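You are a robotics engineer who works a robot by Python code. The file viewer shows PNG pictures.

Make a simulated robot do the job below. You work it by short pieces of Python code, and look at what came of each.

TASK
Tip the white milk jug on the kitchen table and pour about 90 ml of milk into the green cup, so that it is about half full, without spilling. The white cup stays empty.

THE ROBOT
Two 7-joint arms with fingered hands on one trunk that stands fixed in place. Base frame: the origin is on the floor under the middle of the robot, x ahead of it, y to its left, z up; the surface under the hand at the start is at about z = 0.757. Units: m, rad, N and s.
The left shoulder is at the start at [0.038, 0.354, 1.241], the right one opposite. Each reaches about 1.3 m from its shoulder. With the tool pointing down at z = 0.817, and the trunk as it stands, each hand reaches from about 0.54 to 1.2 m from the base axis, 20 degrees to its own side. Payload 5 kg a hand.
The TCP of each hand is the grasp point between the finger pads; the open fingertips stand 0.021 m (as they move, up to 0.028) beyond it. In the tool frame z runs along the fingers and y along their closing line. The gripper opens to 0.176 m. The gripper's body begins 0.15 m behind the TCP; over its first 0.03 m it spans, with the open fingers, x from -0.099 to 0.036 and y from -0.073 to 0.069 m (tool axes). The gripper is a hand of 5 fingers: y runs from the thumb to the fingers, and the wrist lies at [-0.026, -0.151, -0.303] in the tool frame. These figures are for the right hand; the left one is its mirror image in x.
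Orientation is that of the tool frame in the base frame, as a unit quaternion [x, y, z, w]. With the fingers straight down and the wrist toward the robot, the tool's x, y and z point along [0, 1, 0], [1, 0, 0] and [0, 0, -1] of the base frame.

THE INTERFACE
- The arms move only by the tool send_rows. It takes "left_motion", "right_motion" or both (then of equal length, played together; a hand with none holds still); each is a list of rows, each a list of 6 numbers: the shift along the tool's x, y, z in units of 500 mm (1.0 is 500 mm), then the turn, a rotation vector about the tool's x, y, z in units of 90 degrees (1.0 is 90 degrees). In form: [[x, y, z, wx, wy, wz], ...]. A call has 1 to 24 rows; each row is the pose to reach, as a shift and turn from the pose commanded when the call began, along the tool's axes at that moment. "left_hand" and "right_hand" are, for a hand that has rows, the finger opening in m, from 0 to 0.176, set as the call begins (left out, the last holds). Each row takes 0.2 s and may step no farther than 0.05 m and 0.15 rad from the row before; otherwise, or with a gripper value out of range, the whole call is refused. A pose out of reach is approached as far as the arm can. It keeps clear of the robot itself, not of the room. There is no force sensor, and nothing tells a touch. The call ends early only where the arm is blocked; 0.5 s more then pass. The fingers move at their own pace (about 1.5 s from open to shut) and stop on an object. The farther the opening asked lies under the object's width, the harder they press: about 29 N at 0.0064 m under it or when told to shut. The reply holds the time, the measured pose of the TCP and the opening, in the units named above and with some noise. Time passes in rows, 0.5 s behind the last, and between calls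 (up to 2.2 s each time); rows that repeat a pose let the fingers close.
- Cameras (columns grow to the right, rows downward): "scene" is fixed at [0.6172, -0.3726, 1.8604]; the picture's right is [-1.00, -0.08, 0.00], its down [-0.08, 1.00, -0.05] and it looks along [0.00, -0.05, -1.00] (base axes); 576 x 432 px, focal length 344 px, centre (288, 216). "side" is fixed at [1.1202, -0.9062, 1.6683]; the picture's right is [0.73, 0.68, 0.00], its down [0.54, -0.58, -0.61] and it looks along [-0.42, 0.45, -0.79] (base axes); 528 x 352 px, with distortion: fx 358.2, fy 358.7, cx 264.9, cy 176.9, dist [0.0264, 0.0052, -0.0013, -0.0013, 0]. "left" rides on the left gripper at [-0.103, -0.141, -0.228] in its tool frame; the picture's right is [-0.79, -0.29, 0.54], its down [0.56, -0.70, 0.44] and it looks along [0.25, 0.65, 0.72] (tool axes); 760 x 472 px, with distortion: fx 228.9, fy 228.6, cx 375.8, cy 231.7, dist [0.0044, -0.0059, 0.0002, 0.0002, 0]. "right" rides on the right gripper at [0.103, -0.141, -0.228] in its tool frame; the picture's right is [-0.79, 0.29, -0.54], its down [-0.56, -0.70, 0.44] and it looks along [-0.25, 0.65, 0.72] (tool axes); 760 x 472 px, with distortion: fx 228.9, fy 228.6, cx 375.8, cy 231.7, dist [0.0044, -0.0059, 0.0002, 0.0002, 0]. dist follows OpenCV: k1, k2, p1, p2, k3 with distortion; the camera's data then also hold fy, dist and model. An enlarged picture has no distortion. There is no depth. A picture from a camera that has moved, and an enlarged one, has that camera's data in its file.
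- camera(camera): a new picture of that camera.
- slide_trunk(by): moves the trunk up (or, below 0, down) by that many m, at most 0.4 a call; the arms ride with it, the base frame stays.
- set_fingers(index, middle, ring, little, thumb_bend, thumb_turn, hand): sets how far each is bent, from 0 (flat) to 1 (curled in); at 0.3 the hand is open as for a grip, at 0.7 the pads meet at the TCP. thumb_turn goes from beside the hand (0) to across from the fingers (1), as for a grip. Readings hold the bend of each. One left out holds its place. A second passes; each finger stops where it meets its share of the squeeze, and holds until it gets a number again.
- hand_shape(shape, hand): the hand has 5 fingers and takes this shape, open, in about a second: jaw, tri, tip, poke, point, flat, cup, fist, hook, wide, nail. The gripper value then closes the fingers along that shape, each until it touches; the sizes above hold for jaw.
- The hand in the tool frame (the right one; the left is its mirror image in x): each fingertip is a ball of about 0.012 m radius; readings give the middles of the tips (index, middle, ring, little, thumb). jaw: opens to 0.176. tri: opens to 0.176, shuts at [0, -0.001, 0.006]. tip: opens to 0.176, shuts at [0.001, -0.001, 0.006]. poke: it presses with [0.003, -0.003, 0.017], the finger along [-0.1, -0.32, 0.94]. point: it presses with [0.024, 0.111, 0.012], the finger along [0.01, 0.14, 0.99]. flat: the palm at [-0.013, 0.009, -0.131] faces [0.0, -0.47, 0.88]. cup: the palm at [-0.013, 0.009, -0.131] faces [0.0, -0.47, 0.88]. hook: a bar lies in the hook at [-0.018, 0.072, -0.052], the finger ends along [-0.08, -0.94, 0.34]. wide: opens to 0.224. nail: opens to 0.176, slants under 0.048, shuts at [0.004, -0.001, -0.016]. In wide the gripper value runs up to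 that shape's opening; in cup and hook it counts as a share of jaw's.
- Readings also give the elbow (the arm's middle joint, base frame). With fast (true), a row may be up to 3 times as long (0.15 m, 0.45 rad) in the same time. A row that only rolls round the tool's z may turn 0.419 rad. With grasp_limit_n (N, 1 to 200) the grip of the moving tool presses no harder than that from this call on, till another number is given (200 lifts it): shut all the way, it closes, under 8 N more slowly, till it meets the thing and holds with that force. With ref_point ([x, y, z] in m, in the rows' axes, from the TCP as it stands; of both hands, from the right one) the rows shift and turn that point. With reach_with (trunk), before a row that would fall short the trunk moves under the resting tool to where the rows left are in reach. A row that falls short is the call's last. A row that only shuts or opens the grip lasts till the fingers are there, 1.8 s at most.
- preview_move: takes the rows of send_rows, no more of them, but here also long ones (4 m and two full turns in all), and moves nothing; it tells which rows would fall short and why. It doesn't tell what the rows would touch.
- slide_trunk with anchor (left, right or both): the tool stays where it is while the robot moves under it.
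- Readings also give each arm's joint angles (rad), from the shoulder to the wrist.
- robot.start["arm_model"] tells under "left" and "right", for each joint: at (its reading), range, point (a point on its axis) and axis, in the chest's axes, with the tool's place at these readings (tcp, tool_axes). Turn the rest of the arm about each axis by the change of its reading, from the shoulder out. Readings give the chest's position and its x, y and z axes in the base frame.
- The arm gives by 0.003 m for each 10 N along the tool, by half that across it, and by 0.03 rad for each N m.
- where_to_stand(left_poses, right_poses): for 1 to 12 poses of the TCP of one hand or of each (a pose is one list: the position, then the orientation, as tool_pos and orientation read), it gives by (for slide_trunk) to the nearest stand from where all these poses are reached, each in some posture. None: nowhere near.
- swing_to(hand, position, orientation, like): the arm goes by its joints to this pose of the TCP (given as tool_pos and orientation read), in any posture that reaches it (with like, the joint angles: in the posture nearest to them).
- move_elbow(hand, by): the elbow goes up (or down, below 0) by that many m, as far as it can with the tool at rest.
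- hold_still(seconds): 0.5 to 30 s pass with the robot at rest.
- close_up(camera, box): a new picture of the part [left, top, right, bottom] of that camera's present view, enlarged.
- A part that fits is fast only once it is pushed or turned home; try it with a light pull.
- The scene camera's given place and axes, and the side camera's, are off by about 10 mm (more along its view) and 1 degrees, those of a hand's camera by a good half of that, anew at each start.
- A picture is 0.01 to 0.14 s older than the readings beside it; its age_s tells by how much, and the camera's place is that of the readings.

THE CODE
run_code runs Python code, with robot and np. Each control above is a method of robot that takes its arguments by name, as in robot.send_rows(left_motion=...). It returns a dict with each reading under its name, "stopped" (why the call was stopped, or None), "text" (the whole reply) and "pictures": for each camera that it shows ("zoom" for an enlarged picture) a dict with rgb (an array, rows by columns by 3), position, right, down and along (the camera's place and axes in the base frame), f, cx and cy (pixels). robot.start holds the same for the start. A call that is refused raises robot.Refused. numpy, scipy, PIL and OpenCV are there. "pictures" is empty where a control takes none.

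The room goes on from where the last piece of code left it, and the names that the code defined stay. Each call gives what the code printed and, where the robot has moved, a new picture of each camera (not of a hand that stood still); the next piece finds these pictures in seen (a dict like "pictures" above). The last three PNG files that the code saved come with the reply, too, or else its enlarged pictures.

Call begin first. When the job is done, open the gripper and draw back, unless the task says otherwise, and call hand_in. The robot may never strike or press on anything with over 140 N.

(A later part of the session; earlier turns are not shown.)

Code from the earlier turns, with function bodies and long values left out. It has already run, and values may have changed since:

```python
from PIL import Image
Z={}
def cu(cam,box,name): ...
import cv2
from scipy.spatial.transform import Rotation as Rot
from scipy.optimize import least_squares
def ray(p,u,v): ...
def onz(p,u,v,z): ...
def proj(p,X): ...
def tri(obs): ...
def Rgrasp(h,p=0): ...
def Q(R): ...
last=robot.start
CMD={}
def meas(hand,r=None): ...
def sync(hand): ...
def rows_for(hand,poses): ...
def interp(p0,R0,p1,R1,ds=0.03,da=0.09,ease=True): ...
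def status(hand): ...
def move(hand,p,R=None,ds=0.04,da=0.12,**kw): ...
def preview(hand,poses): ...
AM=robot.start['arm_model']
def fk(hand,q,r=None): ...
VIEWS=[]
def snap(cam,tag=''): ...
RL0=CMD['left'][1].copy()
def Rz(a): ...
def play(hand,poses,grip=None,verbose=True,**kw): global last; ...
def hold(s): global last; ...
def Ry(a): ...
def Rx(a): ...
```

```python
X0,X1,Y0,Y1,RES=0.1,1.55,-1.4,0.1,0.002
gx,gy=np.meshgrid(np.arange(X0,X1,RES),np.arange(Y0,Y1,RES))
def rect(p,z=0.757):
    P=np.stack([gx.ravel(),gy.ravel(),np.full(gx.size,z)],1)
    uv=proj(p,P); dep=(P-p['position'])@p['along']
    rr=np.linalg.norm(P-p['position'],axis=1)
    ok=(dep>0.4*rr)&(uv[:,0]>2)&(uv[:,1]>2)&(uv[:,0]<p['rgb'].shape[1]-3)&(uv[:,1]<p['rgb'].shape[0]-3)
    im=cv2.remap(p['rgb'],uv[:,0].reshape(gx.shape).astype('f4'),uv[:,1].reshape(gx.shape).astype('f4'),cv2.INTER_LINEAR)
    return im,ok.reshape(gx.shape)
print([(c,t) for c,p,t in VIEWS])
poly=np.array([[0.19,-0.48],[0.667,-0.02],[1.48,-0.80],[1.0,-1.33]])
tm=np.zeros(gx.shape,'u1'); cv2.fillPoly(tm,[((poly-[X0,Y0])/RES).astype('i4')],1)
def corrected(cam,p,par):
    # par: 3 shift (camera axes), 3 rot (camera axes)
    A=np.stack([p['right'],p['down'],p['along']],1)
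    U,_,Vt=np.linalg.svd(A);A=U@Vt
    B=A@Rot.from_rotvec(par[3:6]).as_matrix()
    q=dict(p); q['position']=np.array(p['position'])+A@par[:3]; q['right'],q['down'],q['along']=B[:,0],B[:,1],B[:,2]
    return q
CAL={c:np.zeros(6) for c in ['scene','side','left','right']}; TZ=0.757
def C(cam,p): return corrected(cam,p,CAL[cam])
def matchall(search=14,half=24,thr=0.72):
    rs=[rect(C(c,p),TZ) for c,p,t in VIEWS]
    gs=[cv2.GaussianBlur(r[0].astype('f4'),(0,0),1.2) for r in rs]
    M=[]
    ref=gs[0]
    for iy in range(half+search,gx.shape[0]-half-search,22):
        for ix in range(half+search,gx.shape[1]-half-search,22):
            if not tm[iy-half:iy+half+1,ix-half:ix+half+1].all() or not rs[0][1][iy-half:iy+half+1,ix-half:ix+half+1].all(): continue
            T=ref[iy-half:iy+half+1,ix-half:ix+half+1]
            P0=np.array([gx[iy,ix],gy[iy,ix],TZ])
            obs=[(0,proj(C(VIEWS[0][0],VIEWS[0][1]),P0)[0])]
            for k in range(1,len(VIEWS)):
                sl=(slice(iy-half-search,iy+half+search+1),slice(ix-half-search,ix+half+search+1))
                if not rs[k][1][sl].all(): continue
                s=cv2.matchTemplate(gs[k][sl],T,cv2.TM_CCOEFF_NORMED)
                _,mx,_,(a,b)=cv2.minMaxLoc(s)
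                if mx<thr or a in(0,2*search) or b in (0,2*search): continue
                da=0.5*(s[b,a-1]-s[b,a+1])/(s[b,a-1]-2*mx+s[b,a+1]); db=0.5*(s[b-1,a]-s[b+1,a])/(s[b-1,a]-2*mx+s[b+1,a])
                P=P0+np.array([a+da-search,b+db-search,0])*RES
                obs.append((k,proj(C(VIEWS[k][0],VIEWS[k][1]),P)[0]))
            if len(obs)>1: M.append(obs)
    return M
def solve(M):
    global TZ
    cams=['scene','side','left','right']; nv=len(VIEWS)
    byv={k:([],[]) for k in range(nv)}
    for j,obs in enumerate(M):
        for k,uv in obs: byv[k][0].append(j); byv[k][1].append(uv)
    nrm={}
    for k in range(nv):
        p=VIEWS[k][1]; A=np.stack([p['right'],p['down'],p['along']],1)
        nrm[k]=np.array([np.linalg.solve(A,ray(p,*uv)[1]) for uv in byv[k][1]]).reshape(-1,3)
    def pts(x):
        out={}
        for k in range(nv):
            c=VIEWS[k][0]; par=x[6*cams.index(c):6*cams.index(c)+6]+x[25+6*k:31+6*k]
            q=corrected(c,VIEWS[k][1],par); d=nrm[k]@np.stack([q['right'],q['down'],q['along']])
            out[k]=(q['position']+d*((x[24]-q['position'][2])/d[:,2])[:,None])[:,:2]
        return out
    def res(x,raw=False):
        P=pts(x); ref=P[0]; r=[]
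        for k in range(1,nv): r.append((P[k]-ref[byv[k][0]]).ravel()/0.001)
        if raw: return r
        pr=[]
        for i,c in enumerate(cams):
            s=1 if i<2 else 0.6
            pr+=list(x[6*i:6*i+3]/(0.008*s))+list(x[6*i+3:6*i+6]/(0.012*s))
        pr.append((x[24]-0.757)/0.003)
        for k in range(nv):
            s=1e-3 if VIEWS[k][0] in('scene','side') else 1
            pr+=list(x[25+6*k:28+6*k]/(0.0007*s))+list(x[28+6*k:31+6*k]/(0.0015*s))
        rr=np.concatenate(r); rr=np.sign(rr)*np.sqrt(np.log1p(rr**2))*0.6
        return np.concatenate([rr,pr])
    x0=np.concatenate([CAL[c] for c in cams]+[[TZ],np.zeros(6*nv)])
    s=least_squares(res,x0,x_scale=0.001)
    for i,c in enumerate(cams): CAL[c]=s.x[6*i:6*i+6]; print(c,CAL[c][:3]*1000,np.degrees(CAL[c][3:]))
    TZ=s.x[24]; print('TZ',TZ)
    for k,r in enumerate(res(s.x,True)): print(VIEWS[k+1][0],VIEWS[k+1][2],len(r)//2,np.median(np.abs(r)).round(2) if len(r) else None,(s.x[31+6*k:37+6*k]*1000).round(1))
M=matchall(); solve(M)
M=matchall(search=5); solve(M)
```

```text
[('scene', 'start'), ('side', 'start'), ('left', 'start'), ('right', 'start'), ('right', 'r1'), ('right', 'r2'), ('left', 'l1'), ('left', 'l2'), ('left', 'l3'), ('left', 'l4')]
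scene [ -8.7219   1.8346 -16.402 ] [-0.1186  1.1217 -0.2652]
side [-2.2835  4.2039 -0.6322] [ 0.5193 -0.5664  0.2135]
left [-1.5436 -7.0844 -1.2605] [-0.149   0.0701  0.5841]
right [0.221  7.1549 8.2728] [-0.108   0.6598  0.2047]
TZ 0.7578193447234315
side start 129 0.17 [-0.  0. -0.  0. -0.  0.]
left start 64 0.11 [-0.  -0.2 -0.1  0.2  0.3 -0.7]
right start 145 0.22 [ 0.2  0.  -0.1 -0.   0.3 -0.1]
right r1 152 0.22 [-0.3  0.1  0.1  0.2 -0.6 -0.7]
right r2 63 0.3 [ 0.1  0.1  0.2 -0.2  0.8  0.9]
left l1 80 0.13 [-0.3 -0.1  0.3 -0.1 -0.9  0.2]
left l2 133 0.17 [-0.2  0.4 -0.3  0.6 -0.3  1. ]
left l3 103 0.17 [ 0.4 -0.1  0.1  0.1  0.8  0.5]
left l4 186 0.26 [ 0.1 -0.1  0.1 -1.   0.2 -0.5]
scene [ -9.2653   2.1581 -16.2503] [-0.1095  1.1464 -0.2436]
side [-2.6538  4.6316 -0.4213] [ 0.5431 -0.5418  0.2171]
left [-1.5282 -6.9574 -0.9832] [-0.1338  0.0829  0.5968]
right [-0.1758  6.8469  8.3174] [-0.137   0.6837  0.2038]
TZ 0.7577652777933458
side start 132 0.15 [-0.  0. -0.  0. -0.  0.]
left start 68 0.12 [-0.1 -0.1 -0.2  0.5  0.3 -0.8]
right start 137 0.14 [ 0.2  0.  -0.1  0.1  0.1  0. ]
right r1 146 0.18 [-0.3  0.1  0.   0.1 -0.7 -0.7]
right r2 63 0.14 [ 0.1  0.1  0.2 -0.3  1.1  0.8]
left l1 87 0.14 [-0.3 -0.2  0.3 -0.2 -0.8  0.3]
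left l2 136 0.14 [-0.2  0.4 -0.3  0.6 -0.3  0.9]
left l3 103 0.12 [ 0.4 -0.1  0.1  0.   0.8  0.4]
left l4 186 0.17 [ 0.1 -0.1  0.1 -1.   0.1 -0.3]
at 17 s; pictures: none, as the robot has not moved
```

```python
camof={'s':'scene','d':'side','l':'left','r':'right'}
def ZC(n): return C(camof[n[0]],Z[n])
def fitcircle(obs,x0):
    def res(x):
        r=[]
        for n,ps in obs.items():
            p=ZC(n)
            for u,v in ps:
                X=onz(p,u,v,x[2]); r.append(np.hypot(X[0]-x[0],X[1]-x[1])-x[3])
        return np.array(r)*1000
    s=least_squares(res,x0); print(s.x,res(s.x).round(1)); return s.x
cup=fitcircle({'s_cup':[(187,240),(386,232),(290,138),(285,338)],'d_cup':[(169,135),(355,140),(262,63),(262,210)],'l_cup':[(196,215),(548,238),(370,116),(380,333)],'l2_cup':[(204,205),(534,315),(315,97),(425,418)],'r_cup':[(243,170),(325,120),(479,235),(385,292)]},[0.76,-0.32,0.82,0.035])
jobs={'s_jug':[(165,180),(262,84),(353,180),(255,272),(190,113),(330,110),(185,237),(330,238)],'d_jug':[(128,135),(205,60),(292,140),(215,220),(150,84),(268,85),(150,195),(272,195)],'l2_jug':[(276,180),(300,130),(380,80),(470,62),(540,78),(557,110),(535,160),(460,205),(370,226),(300,215)]}
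jug=fitcircle(jobs,[0.91,-0.71,0.9,0.04])
def circ(c,r,n=72):
    a=np.linspace(0,2*np.pi,n); return np.stack([c[0]+r*np.cos(a),c[1]+r*np.sin(a),np.full(n,c[2])],1)
def draw(p,curves,scale=1,col=(255,0,0),im=None):
    if im is None: im=cv2.resize(p['rgb'],None,fx=scale,fy=scale,interpolation=cv2.INTER_CUBIC).copy()
    for cv in curves:
        uv=(proj(p,cv)+0.5)*scale-0.5
        cv2.polylines(im,[np.round(uv*8).astype('i4')],False,col,1,cv2.LINE_AA,3)
    return im
def lookat(p,X,f=1500,size=(600,600)):
    # re-project picture to an upright virtual camera aimed at X
    a=np.array(X)-p['position'];a/=np.linalg.norm(a); r=np.cross(a,[0,0,1]);r/=np.linalg.norm(r); d=np.cross(a,r)
    u,v=np.meshgrid(np.arange(size[0])-size[0]/2,np.arange(size[1])-size[1]/2)
    D=a+u.ravel()[:,None]/f*r+v.ravel()[:,None]/f*d
    uv=proj(p,p['position']+D)
    im=cv2.remap(p['rgb'],uv[:,0].reshape(u.shape).astype('f4'),uv[:,1].reshape(u.shape).astype('f4'),cv2.INTER_CUBIC)
    return dict(rgb=im,position=p['position'],right=r,down=d,along=a,f=f,cx=size[0]/2,cy=size[1]/2)
ims=[]
for n,f in [('s_jug',2600),('d_jug',2200),('l2_jug',1400),('l3_all',1600)]:
    q=lookat(ZC(n),[jug[0],jug[1],0.84],f,(560,560))
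    ims.append(draw(q,[circ(jug,jug[3])]))
Image.fromarray(np.vstack([np.hstack(ims[:2]),np.hstack(ims[2:])])).save('o.png')
```

```text
[ 0.7581 -0.3298  0.8177  0.0356] [-1.4  0.6 -1.6  1.2 -1.2  1.1  0.3  0.6 -0.6  0.6 -0.3  0.7 -0.5  0.3  0.4 -0.7 -1.3  0.   1.8 -0.1]
[ 0.9016 -0.7159  0.9062  0.0444] [-1.3 -1.1 -1.1  0.7 -1.   0.6 -0.1 -0.5 -0.2  0.2  1.1  0.5  0.7 -0.4 -0.3  2.2 -0.2 -0.8 -0.3  0.5  1.   0.3  0.5 -1.  -0.5  0.4]
at 17 s; pictures: o.png
```

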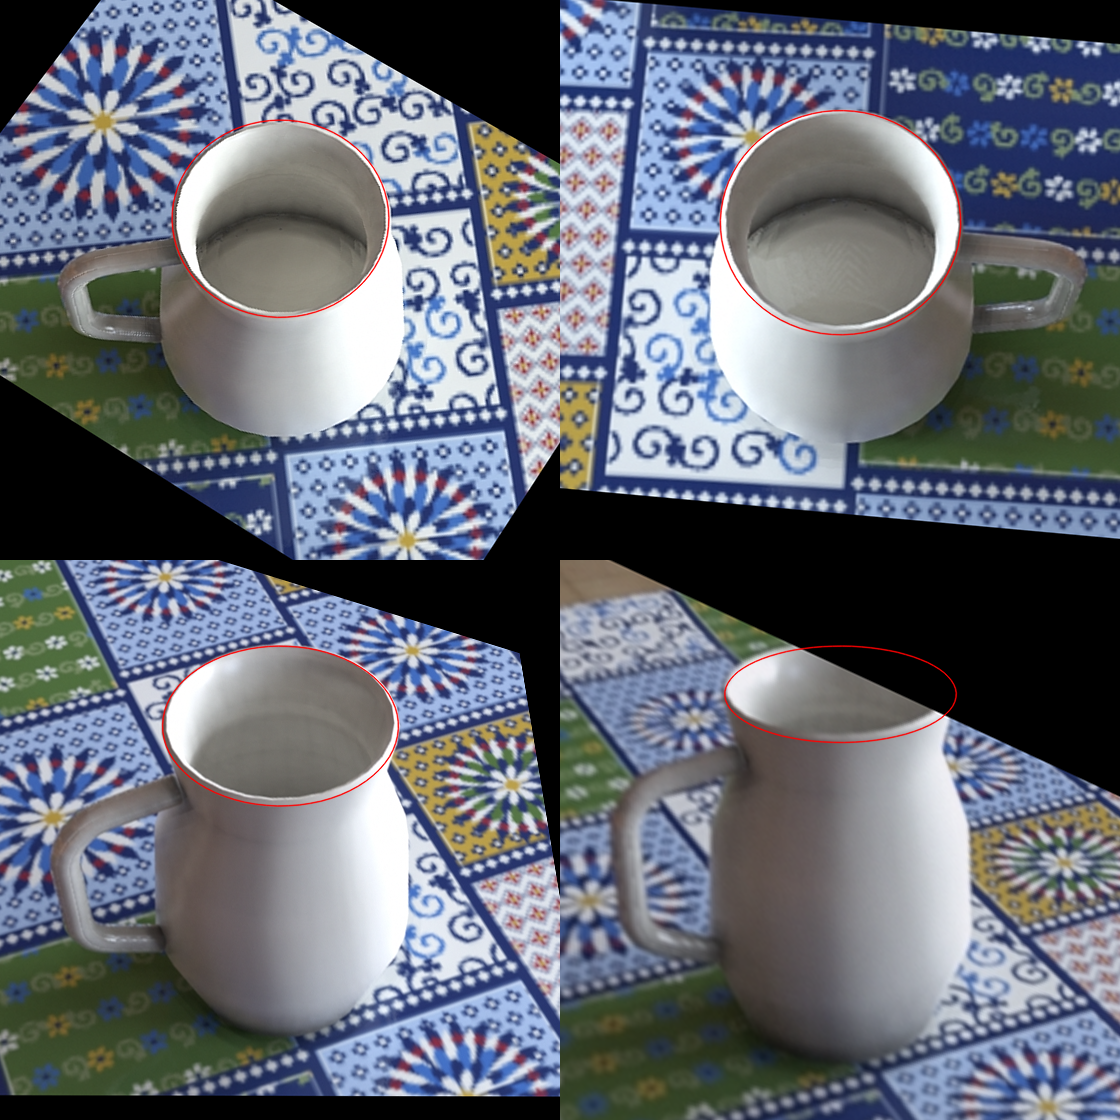

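```python
jp=[(0.0,0.044),(0.02,0.051),(0.045,0.054),(0.07,0.053),(0.095,0.046),(0.12,0.039),(0.149,0.044)]
ims=[]
for n,f in [('s_jug',2600),('d_jug',2200),('l2_jug',1400),('l3_all',1600)]:
    q=lookat(ZC(n),[jug[0],jug[1],0.84],f,(560,560))
    ims.append(draw(q,[circ([jug[0],jug[1],TZ+h],r) for h,r in jp]))
Image.fromarray(np.vstack([np.hstack(ims[:2]),np.hstack(ims[2:])])).save('o.png')
cu('left',[425,150,510,225],'l4_cup');cu('left',[380,45,465,130],'l4_jug')
ims=[]
for n,f in [('r_cup',3600),('d_cup',5000),('l_cup',2400),('l4_cup',2600)]:
    q=lookat(ZC(n),[cup[0],cup[1],0.79],f,(560,560))
    ims.append(draw(q,[circ(cup,cup[3]),circ([cup[0],cup[1],TZ],0.028),circ([cup[0],cup[1],TZ+0.012],0.033)]))
Image.fromarray(np.vstack([np.hstack(ims[:2]),np.hstack(ims[2:])])).save('o2.png')
```

```text
l4_cup {'position': array([0.631 , 0.0075, 1.2272]), 'right': array([-0.8118, -0.2197, -0.5409]), 'down': array([ 0.0578,  0.8917, -0.449 ]), 'along': array([ 0.581 , -0.3958, -0.7112]), 'f': 1440.5, 'cx': -196.9, 'cy': 514.7, 'age_s': 0.045, 'rgb': (473, 760, 3)}
l4_jug {'position': array([0.631 , 0.0075, 1.2272]), 'right': array([-0.8118, -0.2197, -0.5409]), 'down': array([ 0.0578,  0.8917, -0.449 ]), 'along': array([ 0.581 , -0.3958, -0.7112]), 'f': 1267.7, 'cx': 121.1, 'cy': 1036.3, 'age_s': 0.045, 'rgb': (473, 760, 3)}
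at 17 s; pictures: l4_cup.png, l4_jug.png, o2.png
```

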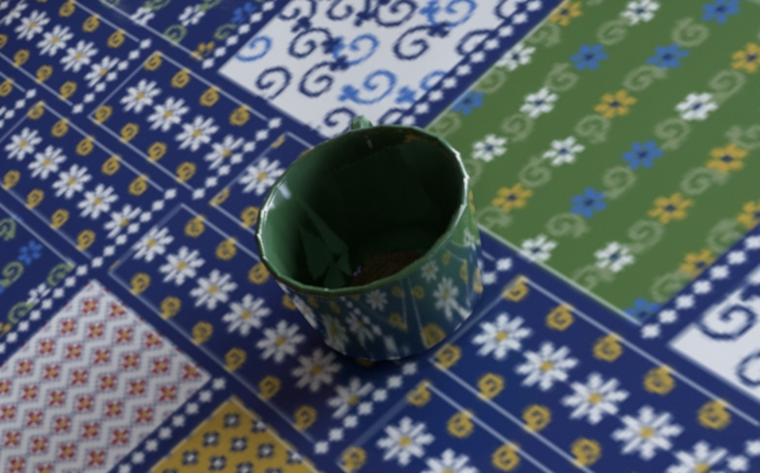

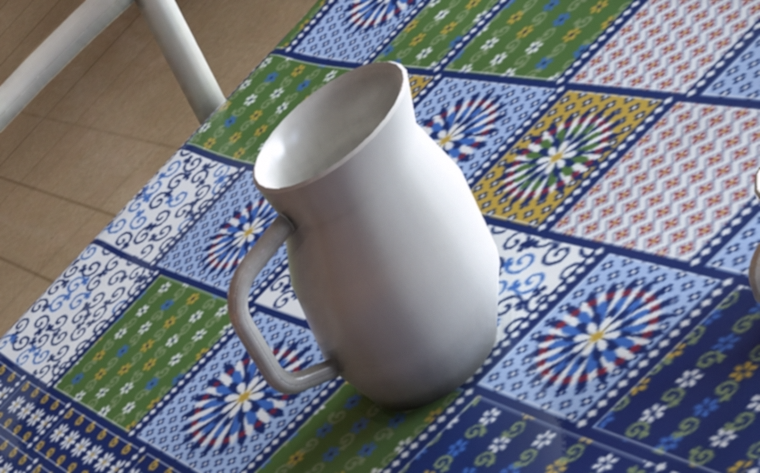

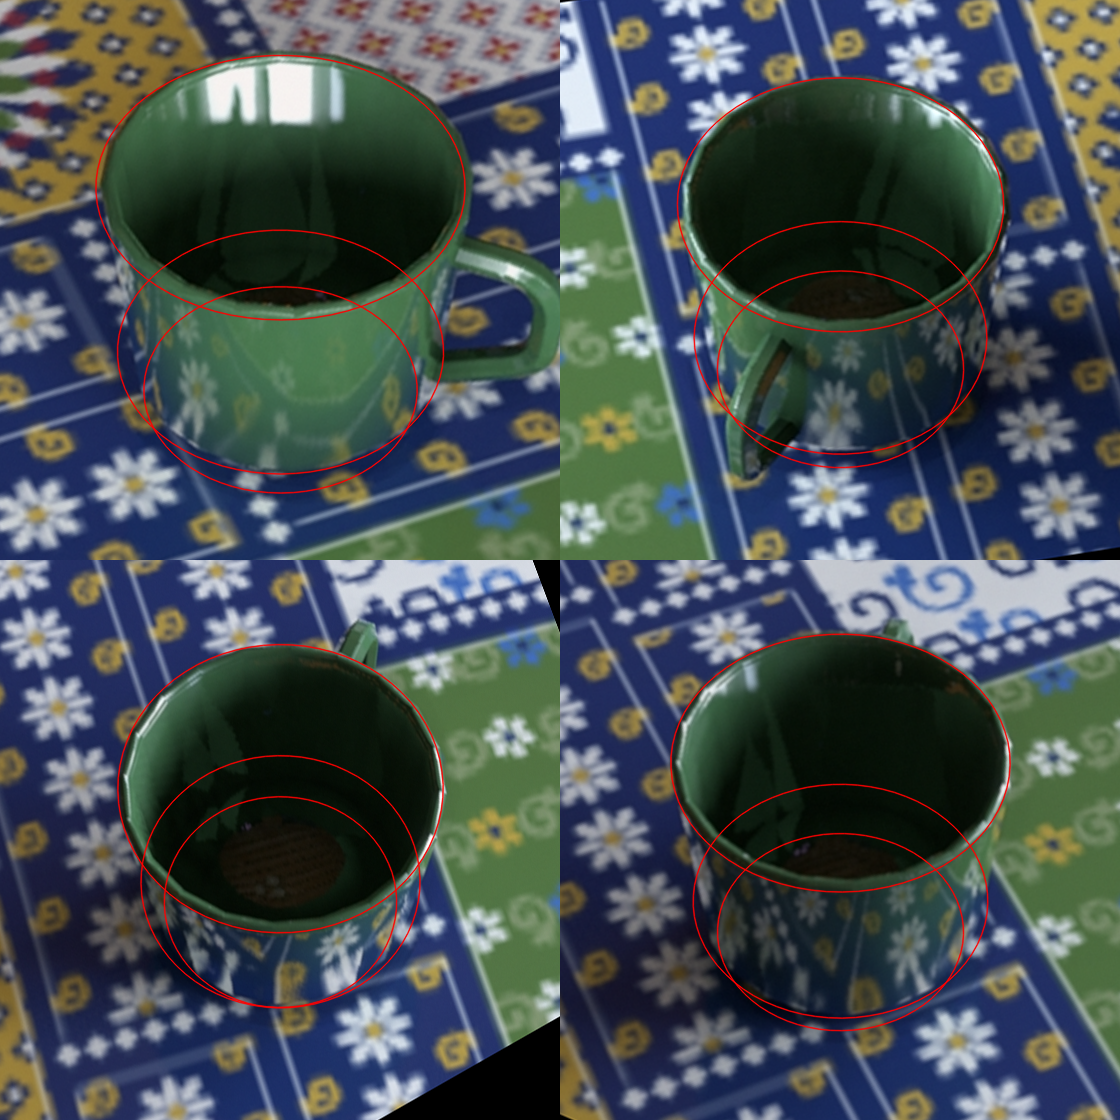

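View /workdir/runs/start0/o.png

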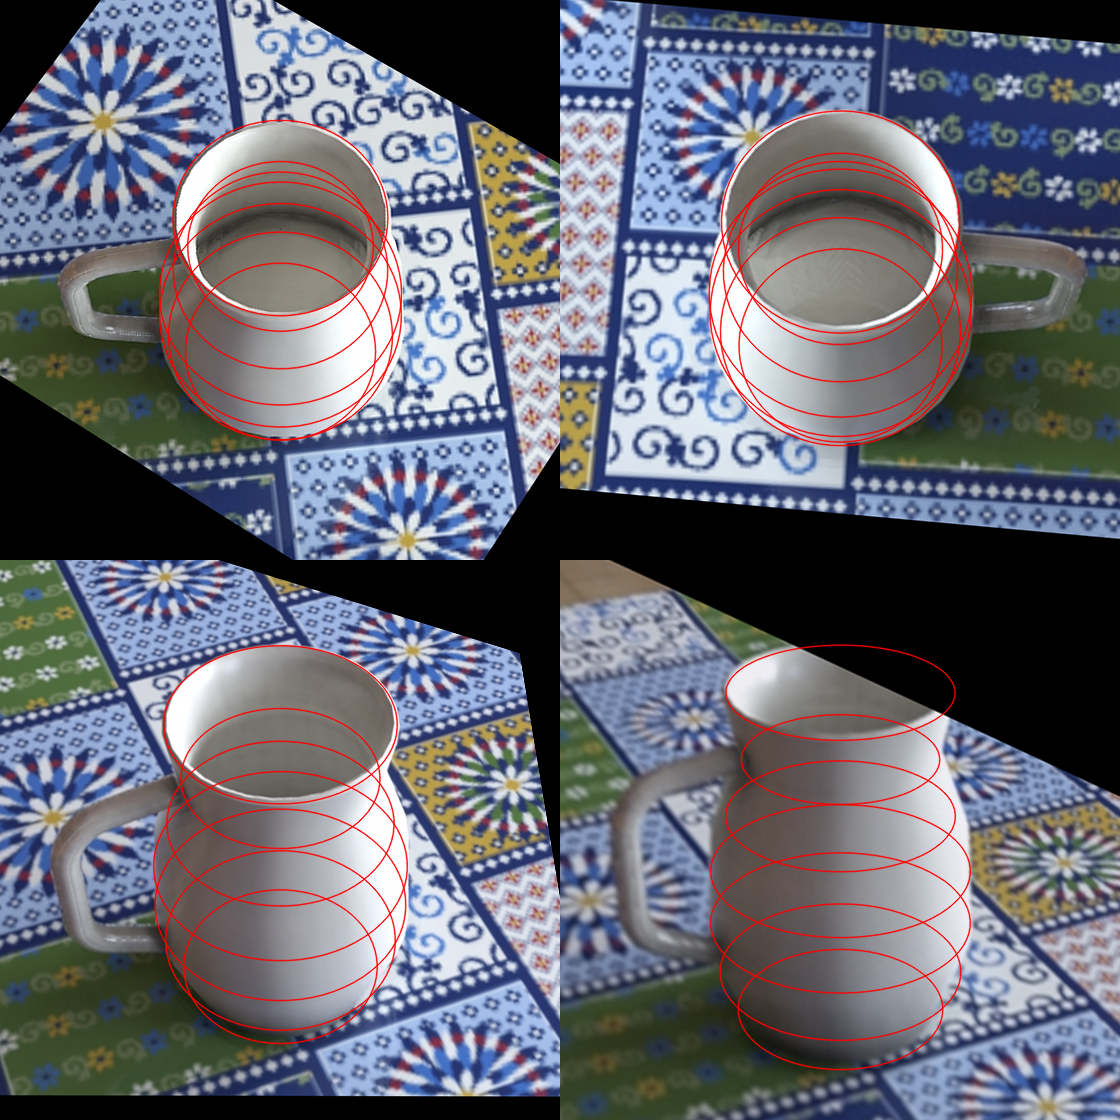

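```python
# milk level: far edge of the surface
for n,ps in {'s_jug':[(222,212),(262,170),(310,156)],'d_jug':[(165,137),(205,123),(250,131)]}.items():
    for u,v in ps:
        print(n,[round(float(np.hypot(*(onz(ZC(n),u,v,TZ+h)[:2]-jug[:2]))),4) for h in (0.03,0.04,0.05,0.06)])
print('cup floor',tri([(ZC('s_cup'),297,237),(ZC('l_cup'),333,272),(ZC('l2_cup'),367,247)]))
print('wcup',tri([(ZC('s_wcup'),300,205),(ZC('r_jug'),297,355)]))
ht=tri([(ZC('s_jug'),135,325),(ZC('d_jug'),368,155),(ZC('l_jug'),365,170),(ZC('r_jug'),446,52)]);print('handle',ht,np.degrees(np.arctan2(ht[0][1]-jug[1],ht[0][0]-jug[0])),np.hypot(*(ht[0][:2]-jug[:2])))
JP=np.array([(0.0,0.040),(0.02,0.050),(0.045,0.054),(0.07,0.053),(0.095,0.047),(0.12,0.040),(0.135,0.041),(0.149,0.044)])
g=np.mgrid[-0.055:0.055:0.001,-0.055:0.055:0.001,0.0055:0.149:0.001].reshape(3,-1).T
g=g[np.hypot(g[:,0],g[:,1])<np.interp(g[:,2],JP[:,0],JP[:,1])-0.0035]
for h in (0.035,0.04,0.045,0.05): print('level',h,(g[:,2]<h).sum()/1000)
def retained(t):
    t=np.radians(t); zz=g[:,2]*np.cos(t)-g[:,0]*np.sin(t)
    hs=np.linspace(0.1,0.149,50); rs=np.interp(hs,JP[:,0],JP[:,1])-0.0035
    return (zz<np.max(hs*np.cos(t)-rs*np.sin(t))).sum()/1000
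print([(t,round(retained(t))) for t in range(55,96,3)])
for h,p in [(43,20),(35,20),(43,28),(30,25)]:
    R=Rgrasp(h,p); G=np.array([jug[0],jug[1],TZ+0.088])+0.005*np.array([np.cos(np.radians(h)),np.sin(np.radians(h)),0])
    p0,R0=CMD['right']; pre=G-0.08*R[:,2]+[0,0,0.06]
    print(h,p,preview('right',interp(p0,R0,pre,R,0.04,0.14,False)+interp(pre,R,G,R,0.04,0.14,False)))
```

```text
s_jug [0.0551, 0.051, 0.0471, 0.0432]
s_jug [0.0558, 0.0513, 0.0467, 0.0421]
s_jug [0.0558, 0.0518, 0.0479, 0.0441]
d_jug [0.0556, 0.0521, 0.0486, 0.0453]
d_jug [0.055, 0.051, 0.0471, 0.0431]
d_jug [0.0539, 0.0504, 0.047, 0.0436]
cup floor (array([ 0.7574, -0.3292,  0.7812]), [0.0016, 0.0006, 0.0013])
wcup (array([ 0.6732, -0.6594,  0.8208]), [0.0013, 0.0013])
handle (array([ 0.9642, -0.6536,  0.8707]), [0.0026, 0.001, 0.0006, 0.0034]) 44.851571477310735 0.0883321407916879
level 0.035 193.614
level 0.04 231.775
level 0.045 271.216
level 0.05 311.161
[(55, 566), (58, 518), (61, 465), (64, 409), (67, 353), (70, 298), (73, 246), (76, 197), (79, 153), (82, 117), (85, 85), (88, 59), (91, 38), (94, 23)]
43 20 every row is in reach
right fingertips at the last pose, as now bent (base frame): [[0.978, -0.779, 0.855], [0.972, -0.785, 0.826], [0.96, -0.797, 0.801], [0.93, -0.822, 0.787], [0.837, -0.636, 0.845]]
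35 20 every row is in reach
right fingertips at the last pose, as now bent (base frame): [[0.969, -0.789, 0.854], [0.961, -0.795, 0.826], [0.948, -0.805, 0.801], [0.915, -0.825, 0.786], [0.849, -0.628, 0.845]]
43 28 every row is in reach
right fingertips at the last pose, as now bent (base frame): [[0.979, -0.778, 0.853], [0.97, -0.787, 0.826], [0.956, -0.802, 0.804], [0.924, -0.827, 0.795], [0.837, -0.636, 0.844]]
30 25 every row is in reach
right fingertips at the last pose, as now bent (base frame): [[0.963, -0.795, 0.854], [0.953, -0.801, 0.826], [0.937, -0.811, 0.803], [0.901, -0.828, 0.792], [0.857, -0.624, 0.845]]
at 17 s; pictures: scene, side
```

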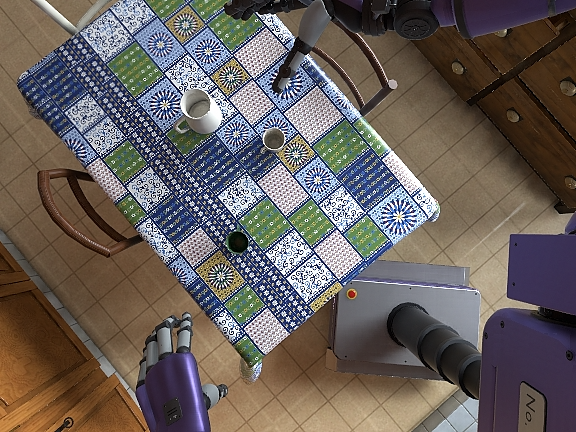

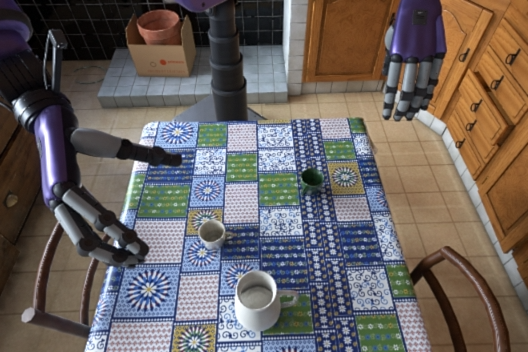

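```python
HG,PG=45,22
RG=Rgrasp(HG,PG); fw=np.array([np.cos(np.radians(HG)),np.sin(np.radians(HG)),0])
J0=np.array([jug[0],jug[1],TZ])
G=J0+[0,0,0.085]+0.003*fw
move('right',G-0.09*fw+[0,0,0.16],RG)
move('right',G-0.08*fw+[0,0,0.07],RG,ds=0.025)
print(fk('right',last['right_joint angles'])[2])
```

```text
right t 19.8 pos [ 0.8388 -0.7794  1.0002] err [-0.0013 -0.0019 -0.0026] rot err deg [ 0.32 -0.24  0.11] open 0.1761 elbow [0.105, -0.8461, 1.3221] q [-0.291, 1.782, -0.155, 1.606, 1.367, 0.255, 1.709] chest [0.0353, 0.0001, 1.2405]
right t 22.2 pos [ 0.8444 -0.7732  0.9123] err [-0.0027 -0.0028 -0.0005] rot err deg [ 0.29 -0.16  0.13] open 0.1761 elbow [0.1513, -0.8391, 1.2827] q [-0.826, 1.782, 0.237, 1.531, 1.525, 0.379, 1.536] chest [0.0356, -0.001, 1.2403]
[array([ 0.0379, -0.2693,  1.2395]), array([ 0.0379, -0.3551,  1.2395]), array([ 0.0624, -0.5015,  1.2592]), array([ 0.1485, -0.8414,  1.2822]), array([ 0.2702, -0.8758,  1.1979]), array([ 0.5183, -0.8726,  1.0067]), array([ 0.5708, -0.867 ,  0.9912])]
at 22 s; pictures: scene, right, side
```

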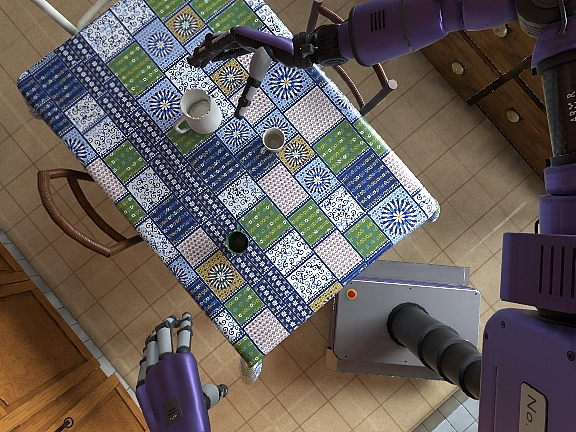

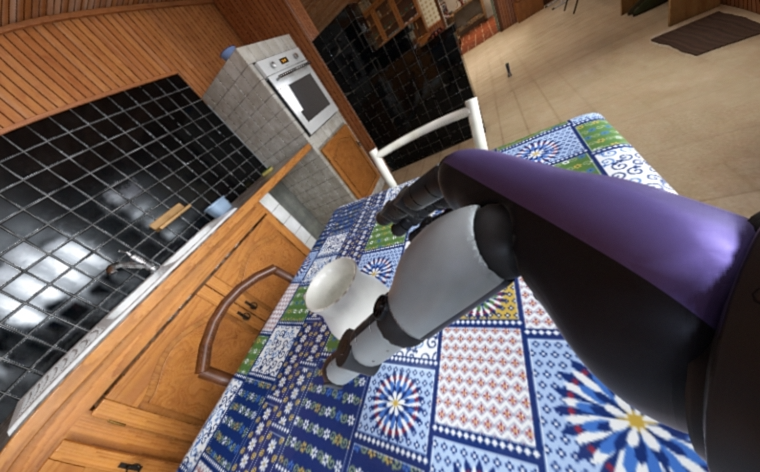

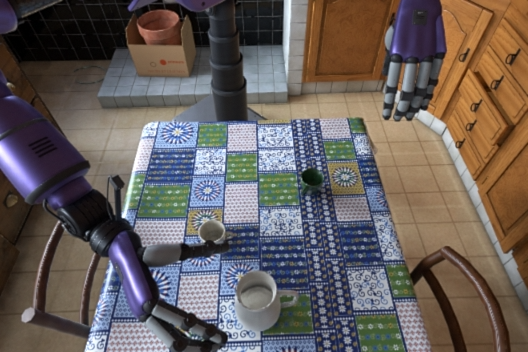

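```python
def unit(a): return np.array([np.cos(np.radians(a)),np.sin(np.radians(a)),0])
# jug frame = base axes at rest, origin at base centre; TJ: jug pose in tool frame
TJ=(RG.T@(J0-G),RG.T.copy())
def pour_pose(dj,dw,tilt,lip):
    # dj: heading of the lip in the jug frame; dw: heading of pouring in the room
    Rj=Rot.from_rotvec(np.cross([0,0,1],unit(dw))*np.radians(tilt)).as_matrix()@Rz(dw-dj)
    oj=np.array(lip)-Rj@(0.044*unit(dj)+[0,0,0.149])
    R=Rj@TJ[1].T
    return oj-R@TJ[0],R
CUP=np.array(cup[:3])
for dj,dw in [(105,60),(105,80),(105,100),(100,75)]:
    seq=[(G,RG),(G+[0,0,0.11],RG)]
    for t,hz in [(0,0.19),(30,0.13),(55,0.06),(70,0.02),(78,0.015),(86,0.015)]:
        seq.append(pour_pose(dj,dw,t,CUP-0.01*unit(dw)+[0,0,hz]))
    p,R=seq[-2]
    print(dj,dw,'tcp',p,'wrist',p+R@[-0.026,-0.151,-0.303],'cam',p+R@[0.103,-0.141,-0.228],'thumb',p+R@[0,-0.065,0.016],'thumb mid',p+R@[0,-0.09,-0.06],'thumb base',p+R@[0,-0.09,-0.15])
    print(preview('right',seq))
    print(robot.where_to_stand(right_poses=[list(map(float,p))+Q(R) for p,R in seq])['text'])
```

```text
105 60 tcp [ 0.7197 -0.4016  0.8609] wrist [ 0.4785 -0.1649  0.8938] cam [ 0.6212 -0.1319  0.8636] thumb [ 0.7063 -0.3854  0.7974] thumb mid [ 0.6552 -0.327   0.8166] thumb base [ 0.6047 -0.2698  0.8644]
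right hand would fall short: row 3, 4, 5, 6, 7, 8 (row 3: joint 2, 5 at its end (1 is at the shoulder); short by 0.224 m and 0.471 rad; another posture of the arm reaches the last pose; with reach_with the robot looks for a place from which the rows are in reach)
right fingertips at the last pose, as now bent (base frame): [[0.771, -0.425, 0.953], [0.749, -0.445, 0.957], [0.724, -0.46, 0.964], [0.686, -0.454, 0.981], [0.681, -0.37, 0.782]]
by: 0.0
105 80 tcp [ 0.7466 -0.4105  0.8609] wrist [ 0.439  -0.2705  0.8938] cam [ 0.5618 -0.1907  0.8636] thumb [ 0.7285 -0.3998  0.7974] thumb mid [ 0.6604 -0.3624  0.8166] thumb base [ 0.5935 -0.3259  0.8644]
right hand would fall short: row 3, 4, 5, 6, 7, 8 (row 3: joint 2, 5 at its end (1 is at the shoulder); short by 0.149 m and 0.175 rad; another posture of the arm reaches the last pose; with reach_with the robot looks for a place from which the rows are in reach)
right fingertips at the last pose, as now bent (base frame): [[0.803, -0.414, 0.953], [0.789, -0.44, 0.957], [0.771, -0.462, 0.964], [0.733, -0.47, 0.981], [0.7, -0.393, 0.782]]
by: 0.0
105 100 tcp [ 0.7748 -0.4096  0.8609] wrist [ 0.4379 -0.3833  0.8938] cam [ 0.526  -0.2662  0.8636] thumb [ 0.7542 -0.4057  0.7974] thumb mid [ 0.6775 -0.3938  0.8166] thumb base [ 0.6021 -0.3824  0.8644]
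right hand would fall short: row 6, 7, 8 (row 6: joint 1, 2, 5 at its end (1 is at the shoulder); short by 0.018 m and 0.227 rad; another posture of the arm reaches the last pose; with reach_with the robot looks for a place from which the rows are in reach)
right fingertips at the last pose, as now bent (base frame): [[0.829, -0.393, 0.954], [0.825, -0.422, 0.957], [0.815, -0.449, 0.964], [0.782, -0.47, 0.981], [0.725, -0.408, 0.782]]
by: 0.0
100 75 tcp [ 0.7394 -0.4091  0.8607] wrist [ 0.4461 -0.2492  0.9214] cam [ 0.5713 -0.1773  0.8823] thumb [ 0.717  -0.3958  0.7991] thumb mid [ 0.6535 -0.3543  0.8245] thumb base [ 0.5934 -0.3143  0.8783]
right hand would fall short: row 3, 4, 5, 6, 7, 8 (row 3: joint 2, 5 at its end (1 is at the shoulder); short by 0.15 m and 0.175 rad; another posture of the arm reaches the last pose; with reach_with the robot looks for a place from which the rows are in reach)
right fingertips at the last pose, as now bent (base frame): [[0.802, -0.419, 0.948], [0.787, -0.444, 0.952], [0.767, -0.465, 0.961], [0.73, -0.47, 0.98], [0.687, -0.386, 0.786]]
by: 0.0
at 22 s; pictures: scene, side
```

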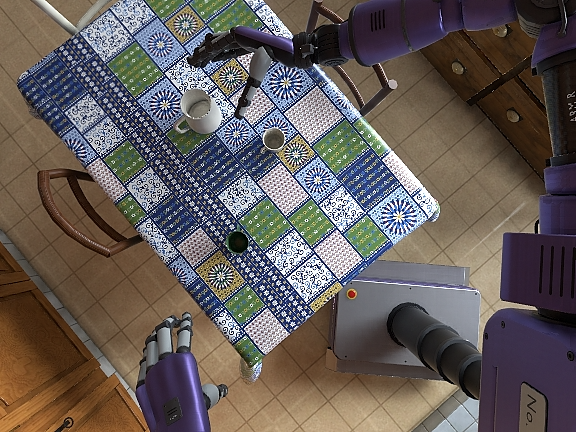

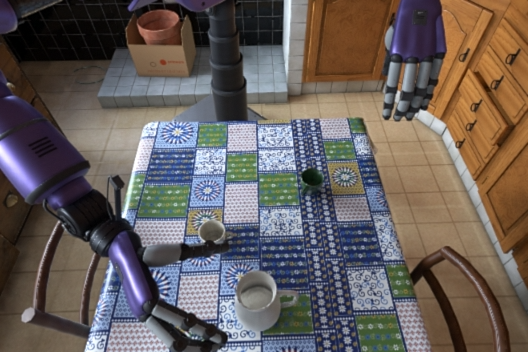

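```python
RNG=np.array(AM['right']['range'])
def fkfast(hand,q,dz=0):
    p,R,pts=fk(hand,q); return p+[0,0,dz],R,[x+[0,0,dz] for x in pts]
def ik(hand,p,R,q0,ez=None,dz=0,w=0.01):
    def res(q):
        pp,RR,pts=fkfast(hand,q,dz)
        r=list((pp-p)*10)+list(Rot.from_matrix(RR@R.T).as_rotvec()*3)+list((q-q0)*w)
        if ez is not None: r.append((pts[3][2]-ez)*3)
        return r
    s=least_squares(res,np.clip(q0,RNG[:,0]+1e-3,RNG[:,1]-1e-3),bounds=(RNG[:,0],RNG[:,1]),max_nfev=60)
    return s.x,np.linalg.norm(s.fun[:6]),fkfast(hand,s.x,dz)[2]
def margin(q): return np.min(np.minimum(q-RNG[:,0],RNG[:,1]-q))
qs=np.array([0.6,0.8,-0.9,1.5,1.5,0.3,0.8])
for ez in [1.0,1.1,1.2,1.28]:
    q,e,pts=ik('right',G,RG,qs,ez); print('grasp',ez,q.round(2),round(e,3),pts[3].round(2),round(margin(q),2))
for dj,dw in [(105,80),(105,100),(105,120)]:
    for t,hz in [(0,0.19),(80,0.015)]:
        p,R=pour_pose(dj,dw,t,CUP-0.01*unit(dw)+[0,0,hz])
        for ez in [1.0,1.1,1.2]:
            q,e,pts=ik('right',p,R,qs,ez); print(dw,t,ez,q.round(2),round(e,3),pts[3].round(2),round(margin(q),2))
```

```text
grasp 1.0 [ 0.32  1.06 -0.32  1.4   1.53 -0.21  0.87] 0.0 [ 0.14 -0.78  1.  ] 1.11
grasp 1.1 [ 0.68  1.25 -0.96  1.4   1.31  0.05  1.37] 0.001 [ 0.16 -0.82  1.1 ] 1.11
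grasp 1.2 [ 1.52  1.27 -2.09  1.4   1.7   0.32  1.29] 0.0 [ 0.22 -0.82  1.2 ] 0.48
grasp 1.28 [ 1.84  1.16 -2.57  1.41  1.82  0.47  1.35] 0.016 [ 0.26 -0.81  1.25] 0.0
80 0 1.0 [ 0.65  0.98 -1.    2.34  2.86  1.55 -0.37] 0.035 [ 0.22 -0.75  0.99] 0.0
80 0 1.1 [ 0.97  1.05 -1.42  2.34  2.86  1.58 -0.14] 0.157 [ 0.26 -0.77  1.07] 0.0
80 0 1.2 [ 1.32  1.07 -1.85  2.33  2.86  1.59  0.07] 0.283 [ 0.29 -0.78  1.14] 0.0
80 80 1.0 [ 0.92  0.83 -1.56  2.11  2.4   1.86 -1.43] 0.0 [ 0.31 -0.7   1.  ] 0.15
80 80 1.1 [ 1.28  0.79 -1.98  2.12  2.62  2.01 -1.2 ] 0.025 [ 0.38 -0.69  1.09] 0.0
80 80 1.2 [ 1.49  0.75 -2.22  2.14  2.78  2.01 -1.03] 0.183 [ 0.41 -0.67  1.16] 0.0
100 0 1.0 [ 0.41  1.13 -0.76  2.26  2.86  0.95 -0.39] 0.235 [ 0.14 -0.8   1.03] 0.0
100 0 1.1 [ 0.87  1.25 -1.27  2.26  2.86  0.98 -0.18] 0.151 [ 0.18 -0.82  1.11] 0.0
100 0 1.2 [ 1.55  1.24 -2.02  2.27  2.86  1.02  0.05] 0.078 [ 0.23 -0.82  1.21] 0.0
100 80 1.0 [ 0.62  1.02 -1.21  2.13  2.27  1.26 -1.37] 0.0 [ 0.2  -0.76  1.  ] 0.38
100 80 1.1 [ 1.17  1.04 -1.85  2.13  2.37  1.48 -1.16] 0.0 [ 0.29 -0.77  1.1 ] 0.38
100 80 1.2 [ 1.61  0.87 -2.41  2.13  2.53  1.68 -0.92] 0.0 [ 0.38 -0.72  1.2 ] 0.16
120 0 1.0 [ 0.25  1.07 -0.35  2.08  0.54 -0.48  1.88] 0.0 [ 0.12 -0.79  1.  ] 0.44
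120 0 1.1 [ 0.9   1.32 -1.24  2.06  2.86  0.38 -0.2 ] 0.139 [ 0.16 -0.83  1.14] 0.0
120 0 1.2 [ 1.44  1.33 -1.8   2.08  2.83  0.41 -0.06] 0.0 [ 0.18 -0.83  1.2 ] 0.03
120 80 1.0 [ 0.36  1.08 -0.82  2.02  2.08  0.65 -1.14] 0.0 [ 0.14 -0.78  1.  ] 0.49
120 80 1.1 [ 0.95  1.19 -1.55  2.02  2.09  0.9  -0.94] 0.0 [ 0.21 -0.8   1.1 ] 0.49
120 80 1.2 [ 1.59  1.08 -2.33  2.02  2.16  1.16 -0.76] 0.0 [ 0.29 -0.78  1.2 ] 0.24
at 22 s; pictures: none, as the robot has not moved
```

```python
PG=25; RG=Rgrasp(HG,PG); G=J0+[0,0,0.083]+0.003*fw; TJ=(RG.T@(J0-G),RG.T.copy())
HI=G-0.06*fw+[0,0,0.33]
move('right',HI,RG)
q,e,pts=ik('right',HI,RG,np.array([0.68,1.1,-0.96,1.4,1.31,0.05,1.37]),1.10); print(q,e,pts[3])
try:
    last=robot.swing_to(hand='right',position=list(map(float,HI)),orientation=Q(RG),like=list(map(float,q)))
    print(last['stopped']); CMD['right']=(HI.copy(),RG.copy()); status('right')
except robot.Refused as e: print('refused',e)
```

```text
right t 24.9 pos [ 0.8577 -0.7579  1.1708] err [-0.0036 -0.0017  0.    ] rot err deg [ 0.16 -0.25  0.23] open 0.1761 elbow [0.1122, -0.7919, 1.4725] q [-0.11, 2.094, -0.284, 1.658, 1.232, 0.208, 2.105] chest [0.0358, -0.0006, 1.2438]
[ 0.3984  1.231   0.0741  1.6187  1.3356 -0.7623  1.2052] 7.717403880863316e-05 [ 0.1257 -0.8262  1.1   ]
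None
right t 28.5 pos [ 0.8614 -0.7568  1.1714] err [ 0.0001 -0.0006  0.0006] rot err deg [-0.11  0.39 -0.24] open 0.1762 elbow [0.074, -0.8513, 1.2441] q [0.304, 1.56, -0.143, 1.655, 1.574, -0.431, 1.29] chest [0.0353, -0.0005, 1.2458]
at 28 s; pictures: scene, right, side
```

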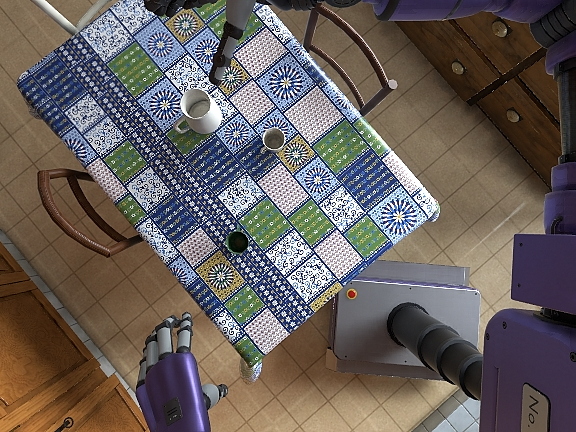

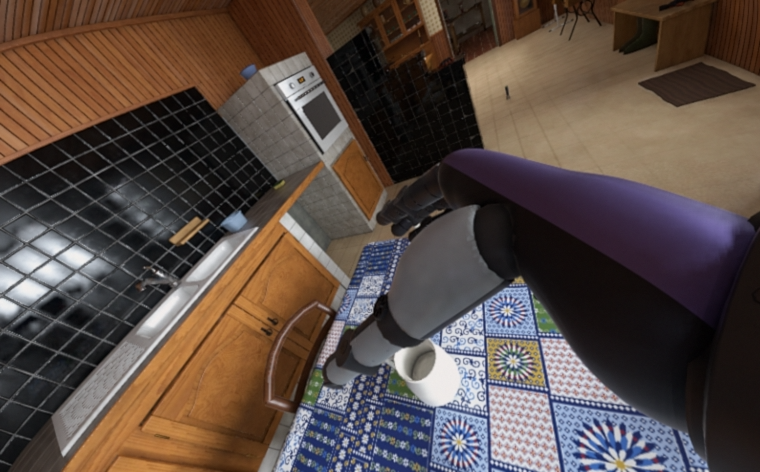

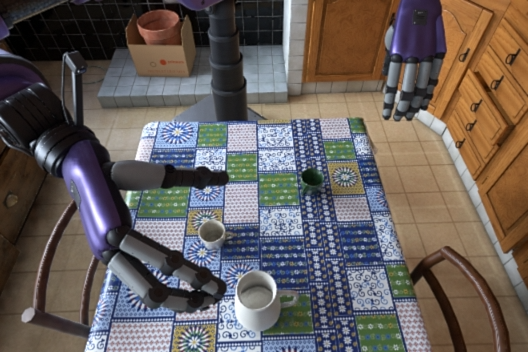

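```python
last=robot.move_elbow(hand='right',by=-0.06); status('right')
def fullseq(dj,dw,t0=35):
    seq=[(G-0.07*fw+[0,0,0.09],RG),(G,RG),(G+[0,0,0.11],RG)]
    mid=[pour_pose(dj,dw,t,CUP-0.012*unit(dw)+[0,0,hz]) for t,hz in [(t0,0.15),(55,0.07),(70,0.02),(78,0.015),(86,0.015)]]
    return seq+mid+mid[-2::-1]+seq[::-1]
for dj,dw in [(100,70),(100,85),(100,100),(100,115),(95,80),(95,95),(105,90),(105,130)]:
    print(dj,dw,preview('right',fullseq(dj,dw)).split('\nright fingertips')[0])
```

```text
right t 29.7 pos [ 0.8608 -0.7563  1.1735] err [-0.0005 -0.0001  0.0027] rot err deg [-0.15  0.41  0.06] open 0.1762 elbow [0.1041, -0.8363, 1.123] q [0.307, 1.295, 0.134, 1.655, 1.377, -0.726, 1.232] chest [0.0366, 0.0002, 1.2405]
100 70 every row is in reach
100 85 every row is in reach
100 100 every row is in reach
100 115 every row is in reach
95 80 every row is in reach
95 95 every row is in reach
105 90 every row is in reach
105 130 every row is in reach
at 30 s; pictures: scene, side
```

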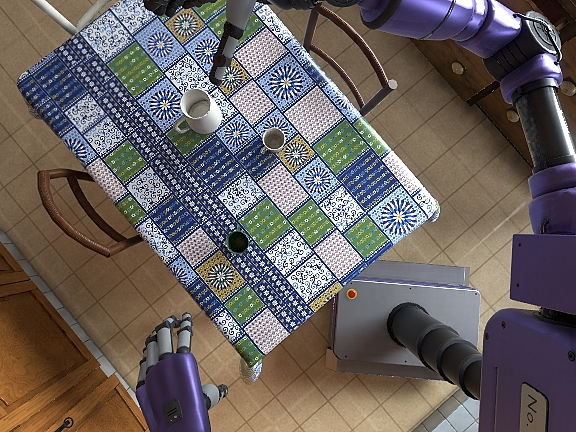

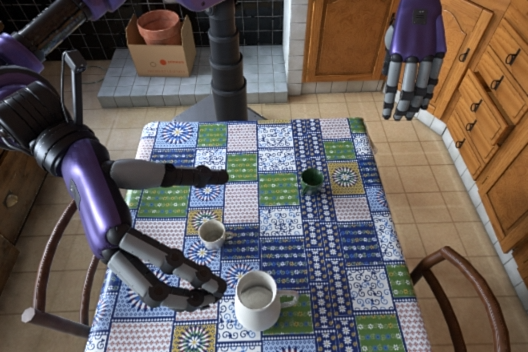

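```python
POST=np.array([0.335,-0.835,0.875])
def forearm():
    e=np.array(last['right_elbow']); p,R=meas('right'); w=p+R@[-0.026,-0.151,-0.303]
    t=np.clip((POST-e)@(w-e)/((w-e)@(w-e)),0,1); c=e+t*(w-e)
    print('wrist',w,'forearm axis to post',round(float(np.linalg.norm(c-POST)),3))
move('right',G-0.06*fw+[0,0,0.16],RG); forearm()
move('right',G-0.06*fw+[0,0,0.08],RG,ds=0.025); forearm()
```

```text
right t 32.2 pos [ 0.8621 -0.7555  1.0001] err [ 0.0008  0.0007 -0.0007] rot err deg [0.19 0.11 0.17] open 0.1762 elbow [0.0814, -0.8132, 1.0429] q [0.11, 1.15, 0.138, 1.616, 1.356, -0.527, 1.082] chest [0.0358, -0.0008, 1.2431]
wrist [ 0.5539 -0.852   1.1049] forearm axis to post 0.199
right t 33.8 pos [ 0.8605 -0.756   0.9208] err [-0.0008  0.0002  0.    ] rot err deg [0.21 0.05 0.21] open 0.1762 elbow [0.0799, -0.7929, 1.0053] q [0.096, 1.077, 0.089, 1.555, 1.405, -0.45, 0.949] chest [0.035, -0.0007, 1.2402]
wrist [ 0.5522 -0.8527  1.0252] forearm axis to post 0.141
at 34 s; pictures: scene, right, side
```

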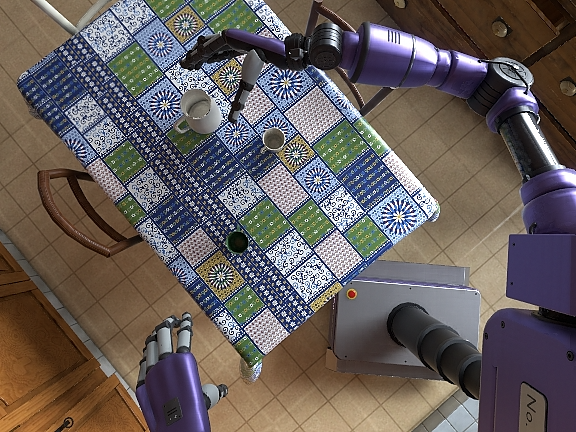

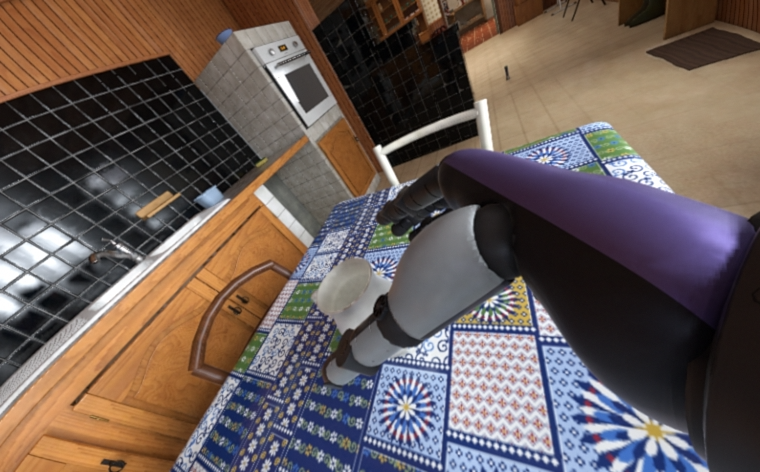

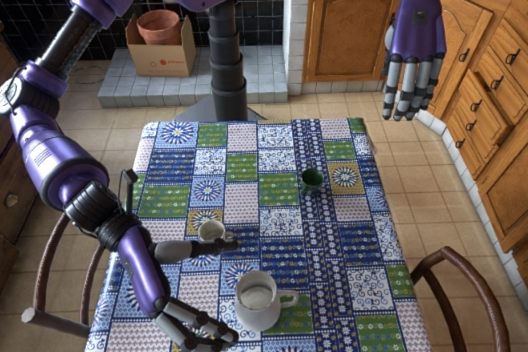

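```python
last=robot.move_elbow(hand='right',by=0.07); status('right'); forearm()
for dj,dw in [(100,70),(100,85),(100,100)]:
    print(dj,dw,preview('right',fullseq(dj,dw)[1:]).split('\nright fingertips')[0])
move('right',G-0.02*fw+[0,0,0.03],RG,ds=0.015); forearm()
cu('scene',[150,40,300,160],'s_pre')
cu('side',[140,215,330,352],'d_pre')
```

```text
right t 35.0 pos [ 0.8618 -0.7562  0.9218] err [0.0005 0.     0.001 ] rot err deg [0.21 0.05 0.21] open 0.1762 elbow [0.0794, -0.8269, 1.0845] q [0.106, 1.264, -0.127, 1.557, 1.536, -0.25, 1.012] chest [0.0352, -0.0009, 1.2401]
wrist [ 0.5535 -0.8529  1.0262] forearm axis to post 0.177
100 70 every row is in reach
100 85 every row is in reach
100 100 every row is in reach
right t 36.8 pos [ 0.8885 -0.728   0.8717] err [-0.001  -0.      0.0009] rot err deg [0.21 0.05 0.21] open 0.1762 elbow [0.1082, -0.8029, 1.0285] q [0.229, 1.136, -0.218, 1.503, 1.382, -0.269, 1.047] chest [0.035, -0.0007, 1.2402]
wrist [ 0.5802 -0.8247  0.9761] forearm axis to post 0.129
s_pre {'position': array([ 0.6172, -0.3726,  1.8604]), 'right': array([-0.9967, -0.0812,  0.    ]), 'down': array([-0.0811,  0.9954, -0.0512]), 'along': array([ 0.0042, -0.051 , -0.9987]), 'f': 1239.1, 'cx': 514.8, 'cy': 633.6, 'age_s': 0.021, 'rgb': (432, 576, 3)}
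d_pre {'position': array([ 1.1202, -0.9062,  1.6683]), 'right': array([0.7308, 0.6826, 0.    ]), 'down': array([ 0.5384, -0.5765, -0.6146]), 'along': array([-0.4195,  0.4492, -0.7888]), 'f': 932.1, 'cx': 340.9, 'cy': -98.8, 'age_s': 0.031, 'rgb': (354, 528, 3)}
at 37 s; pictures: scene, right, side, s_pre.png, d_pre.png
```

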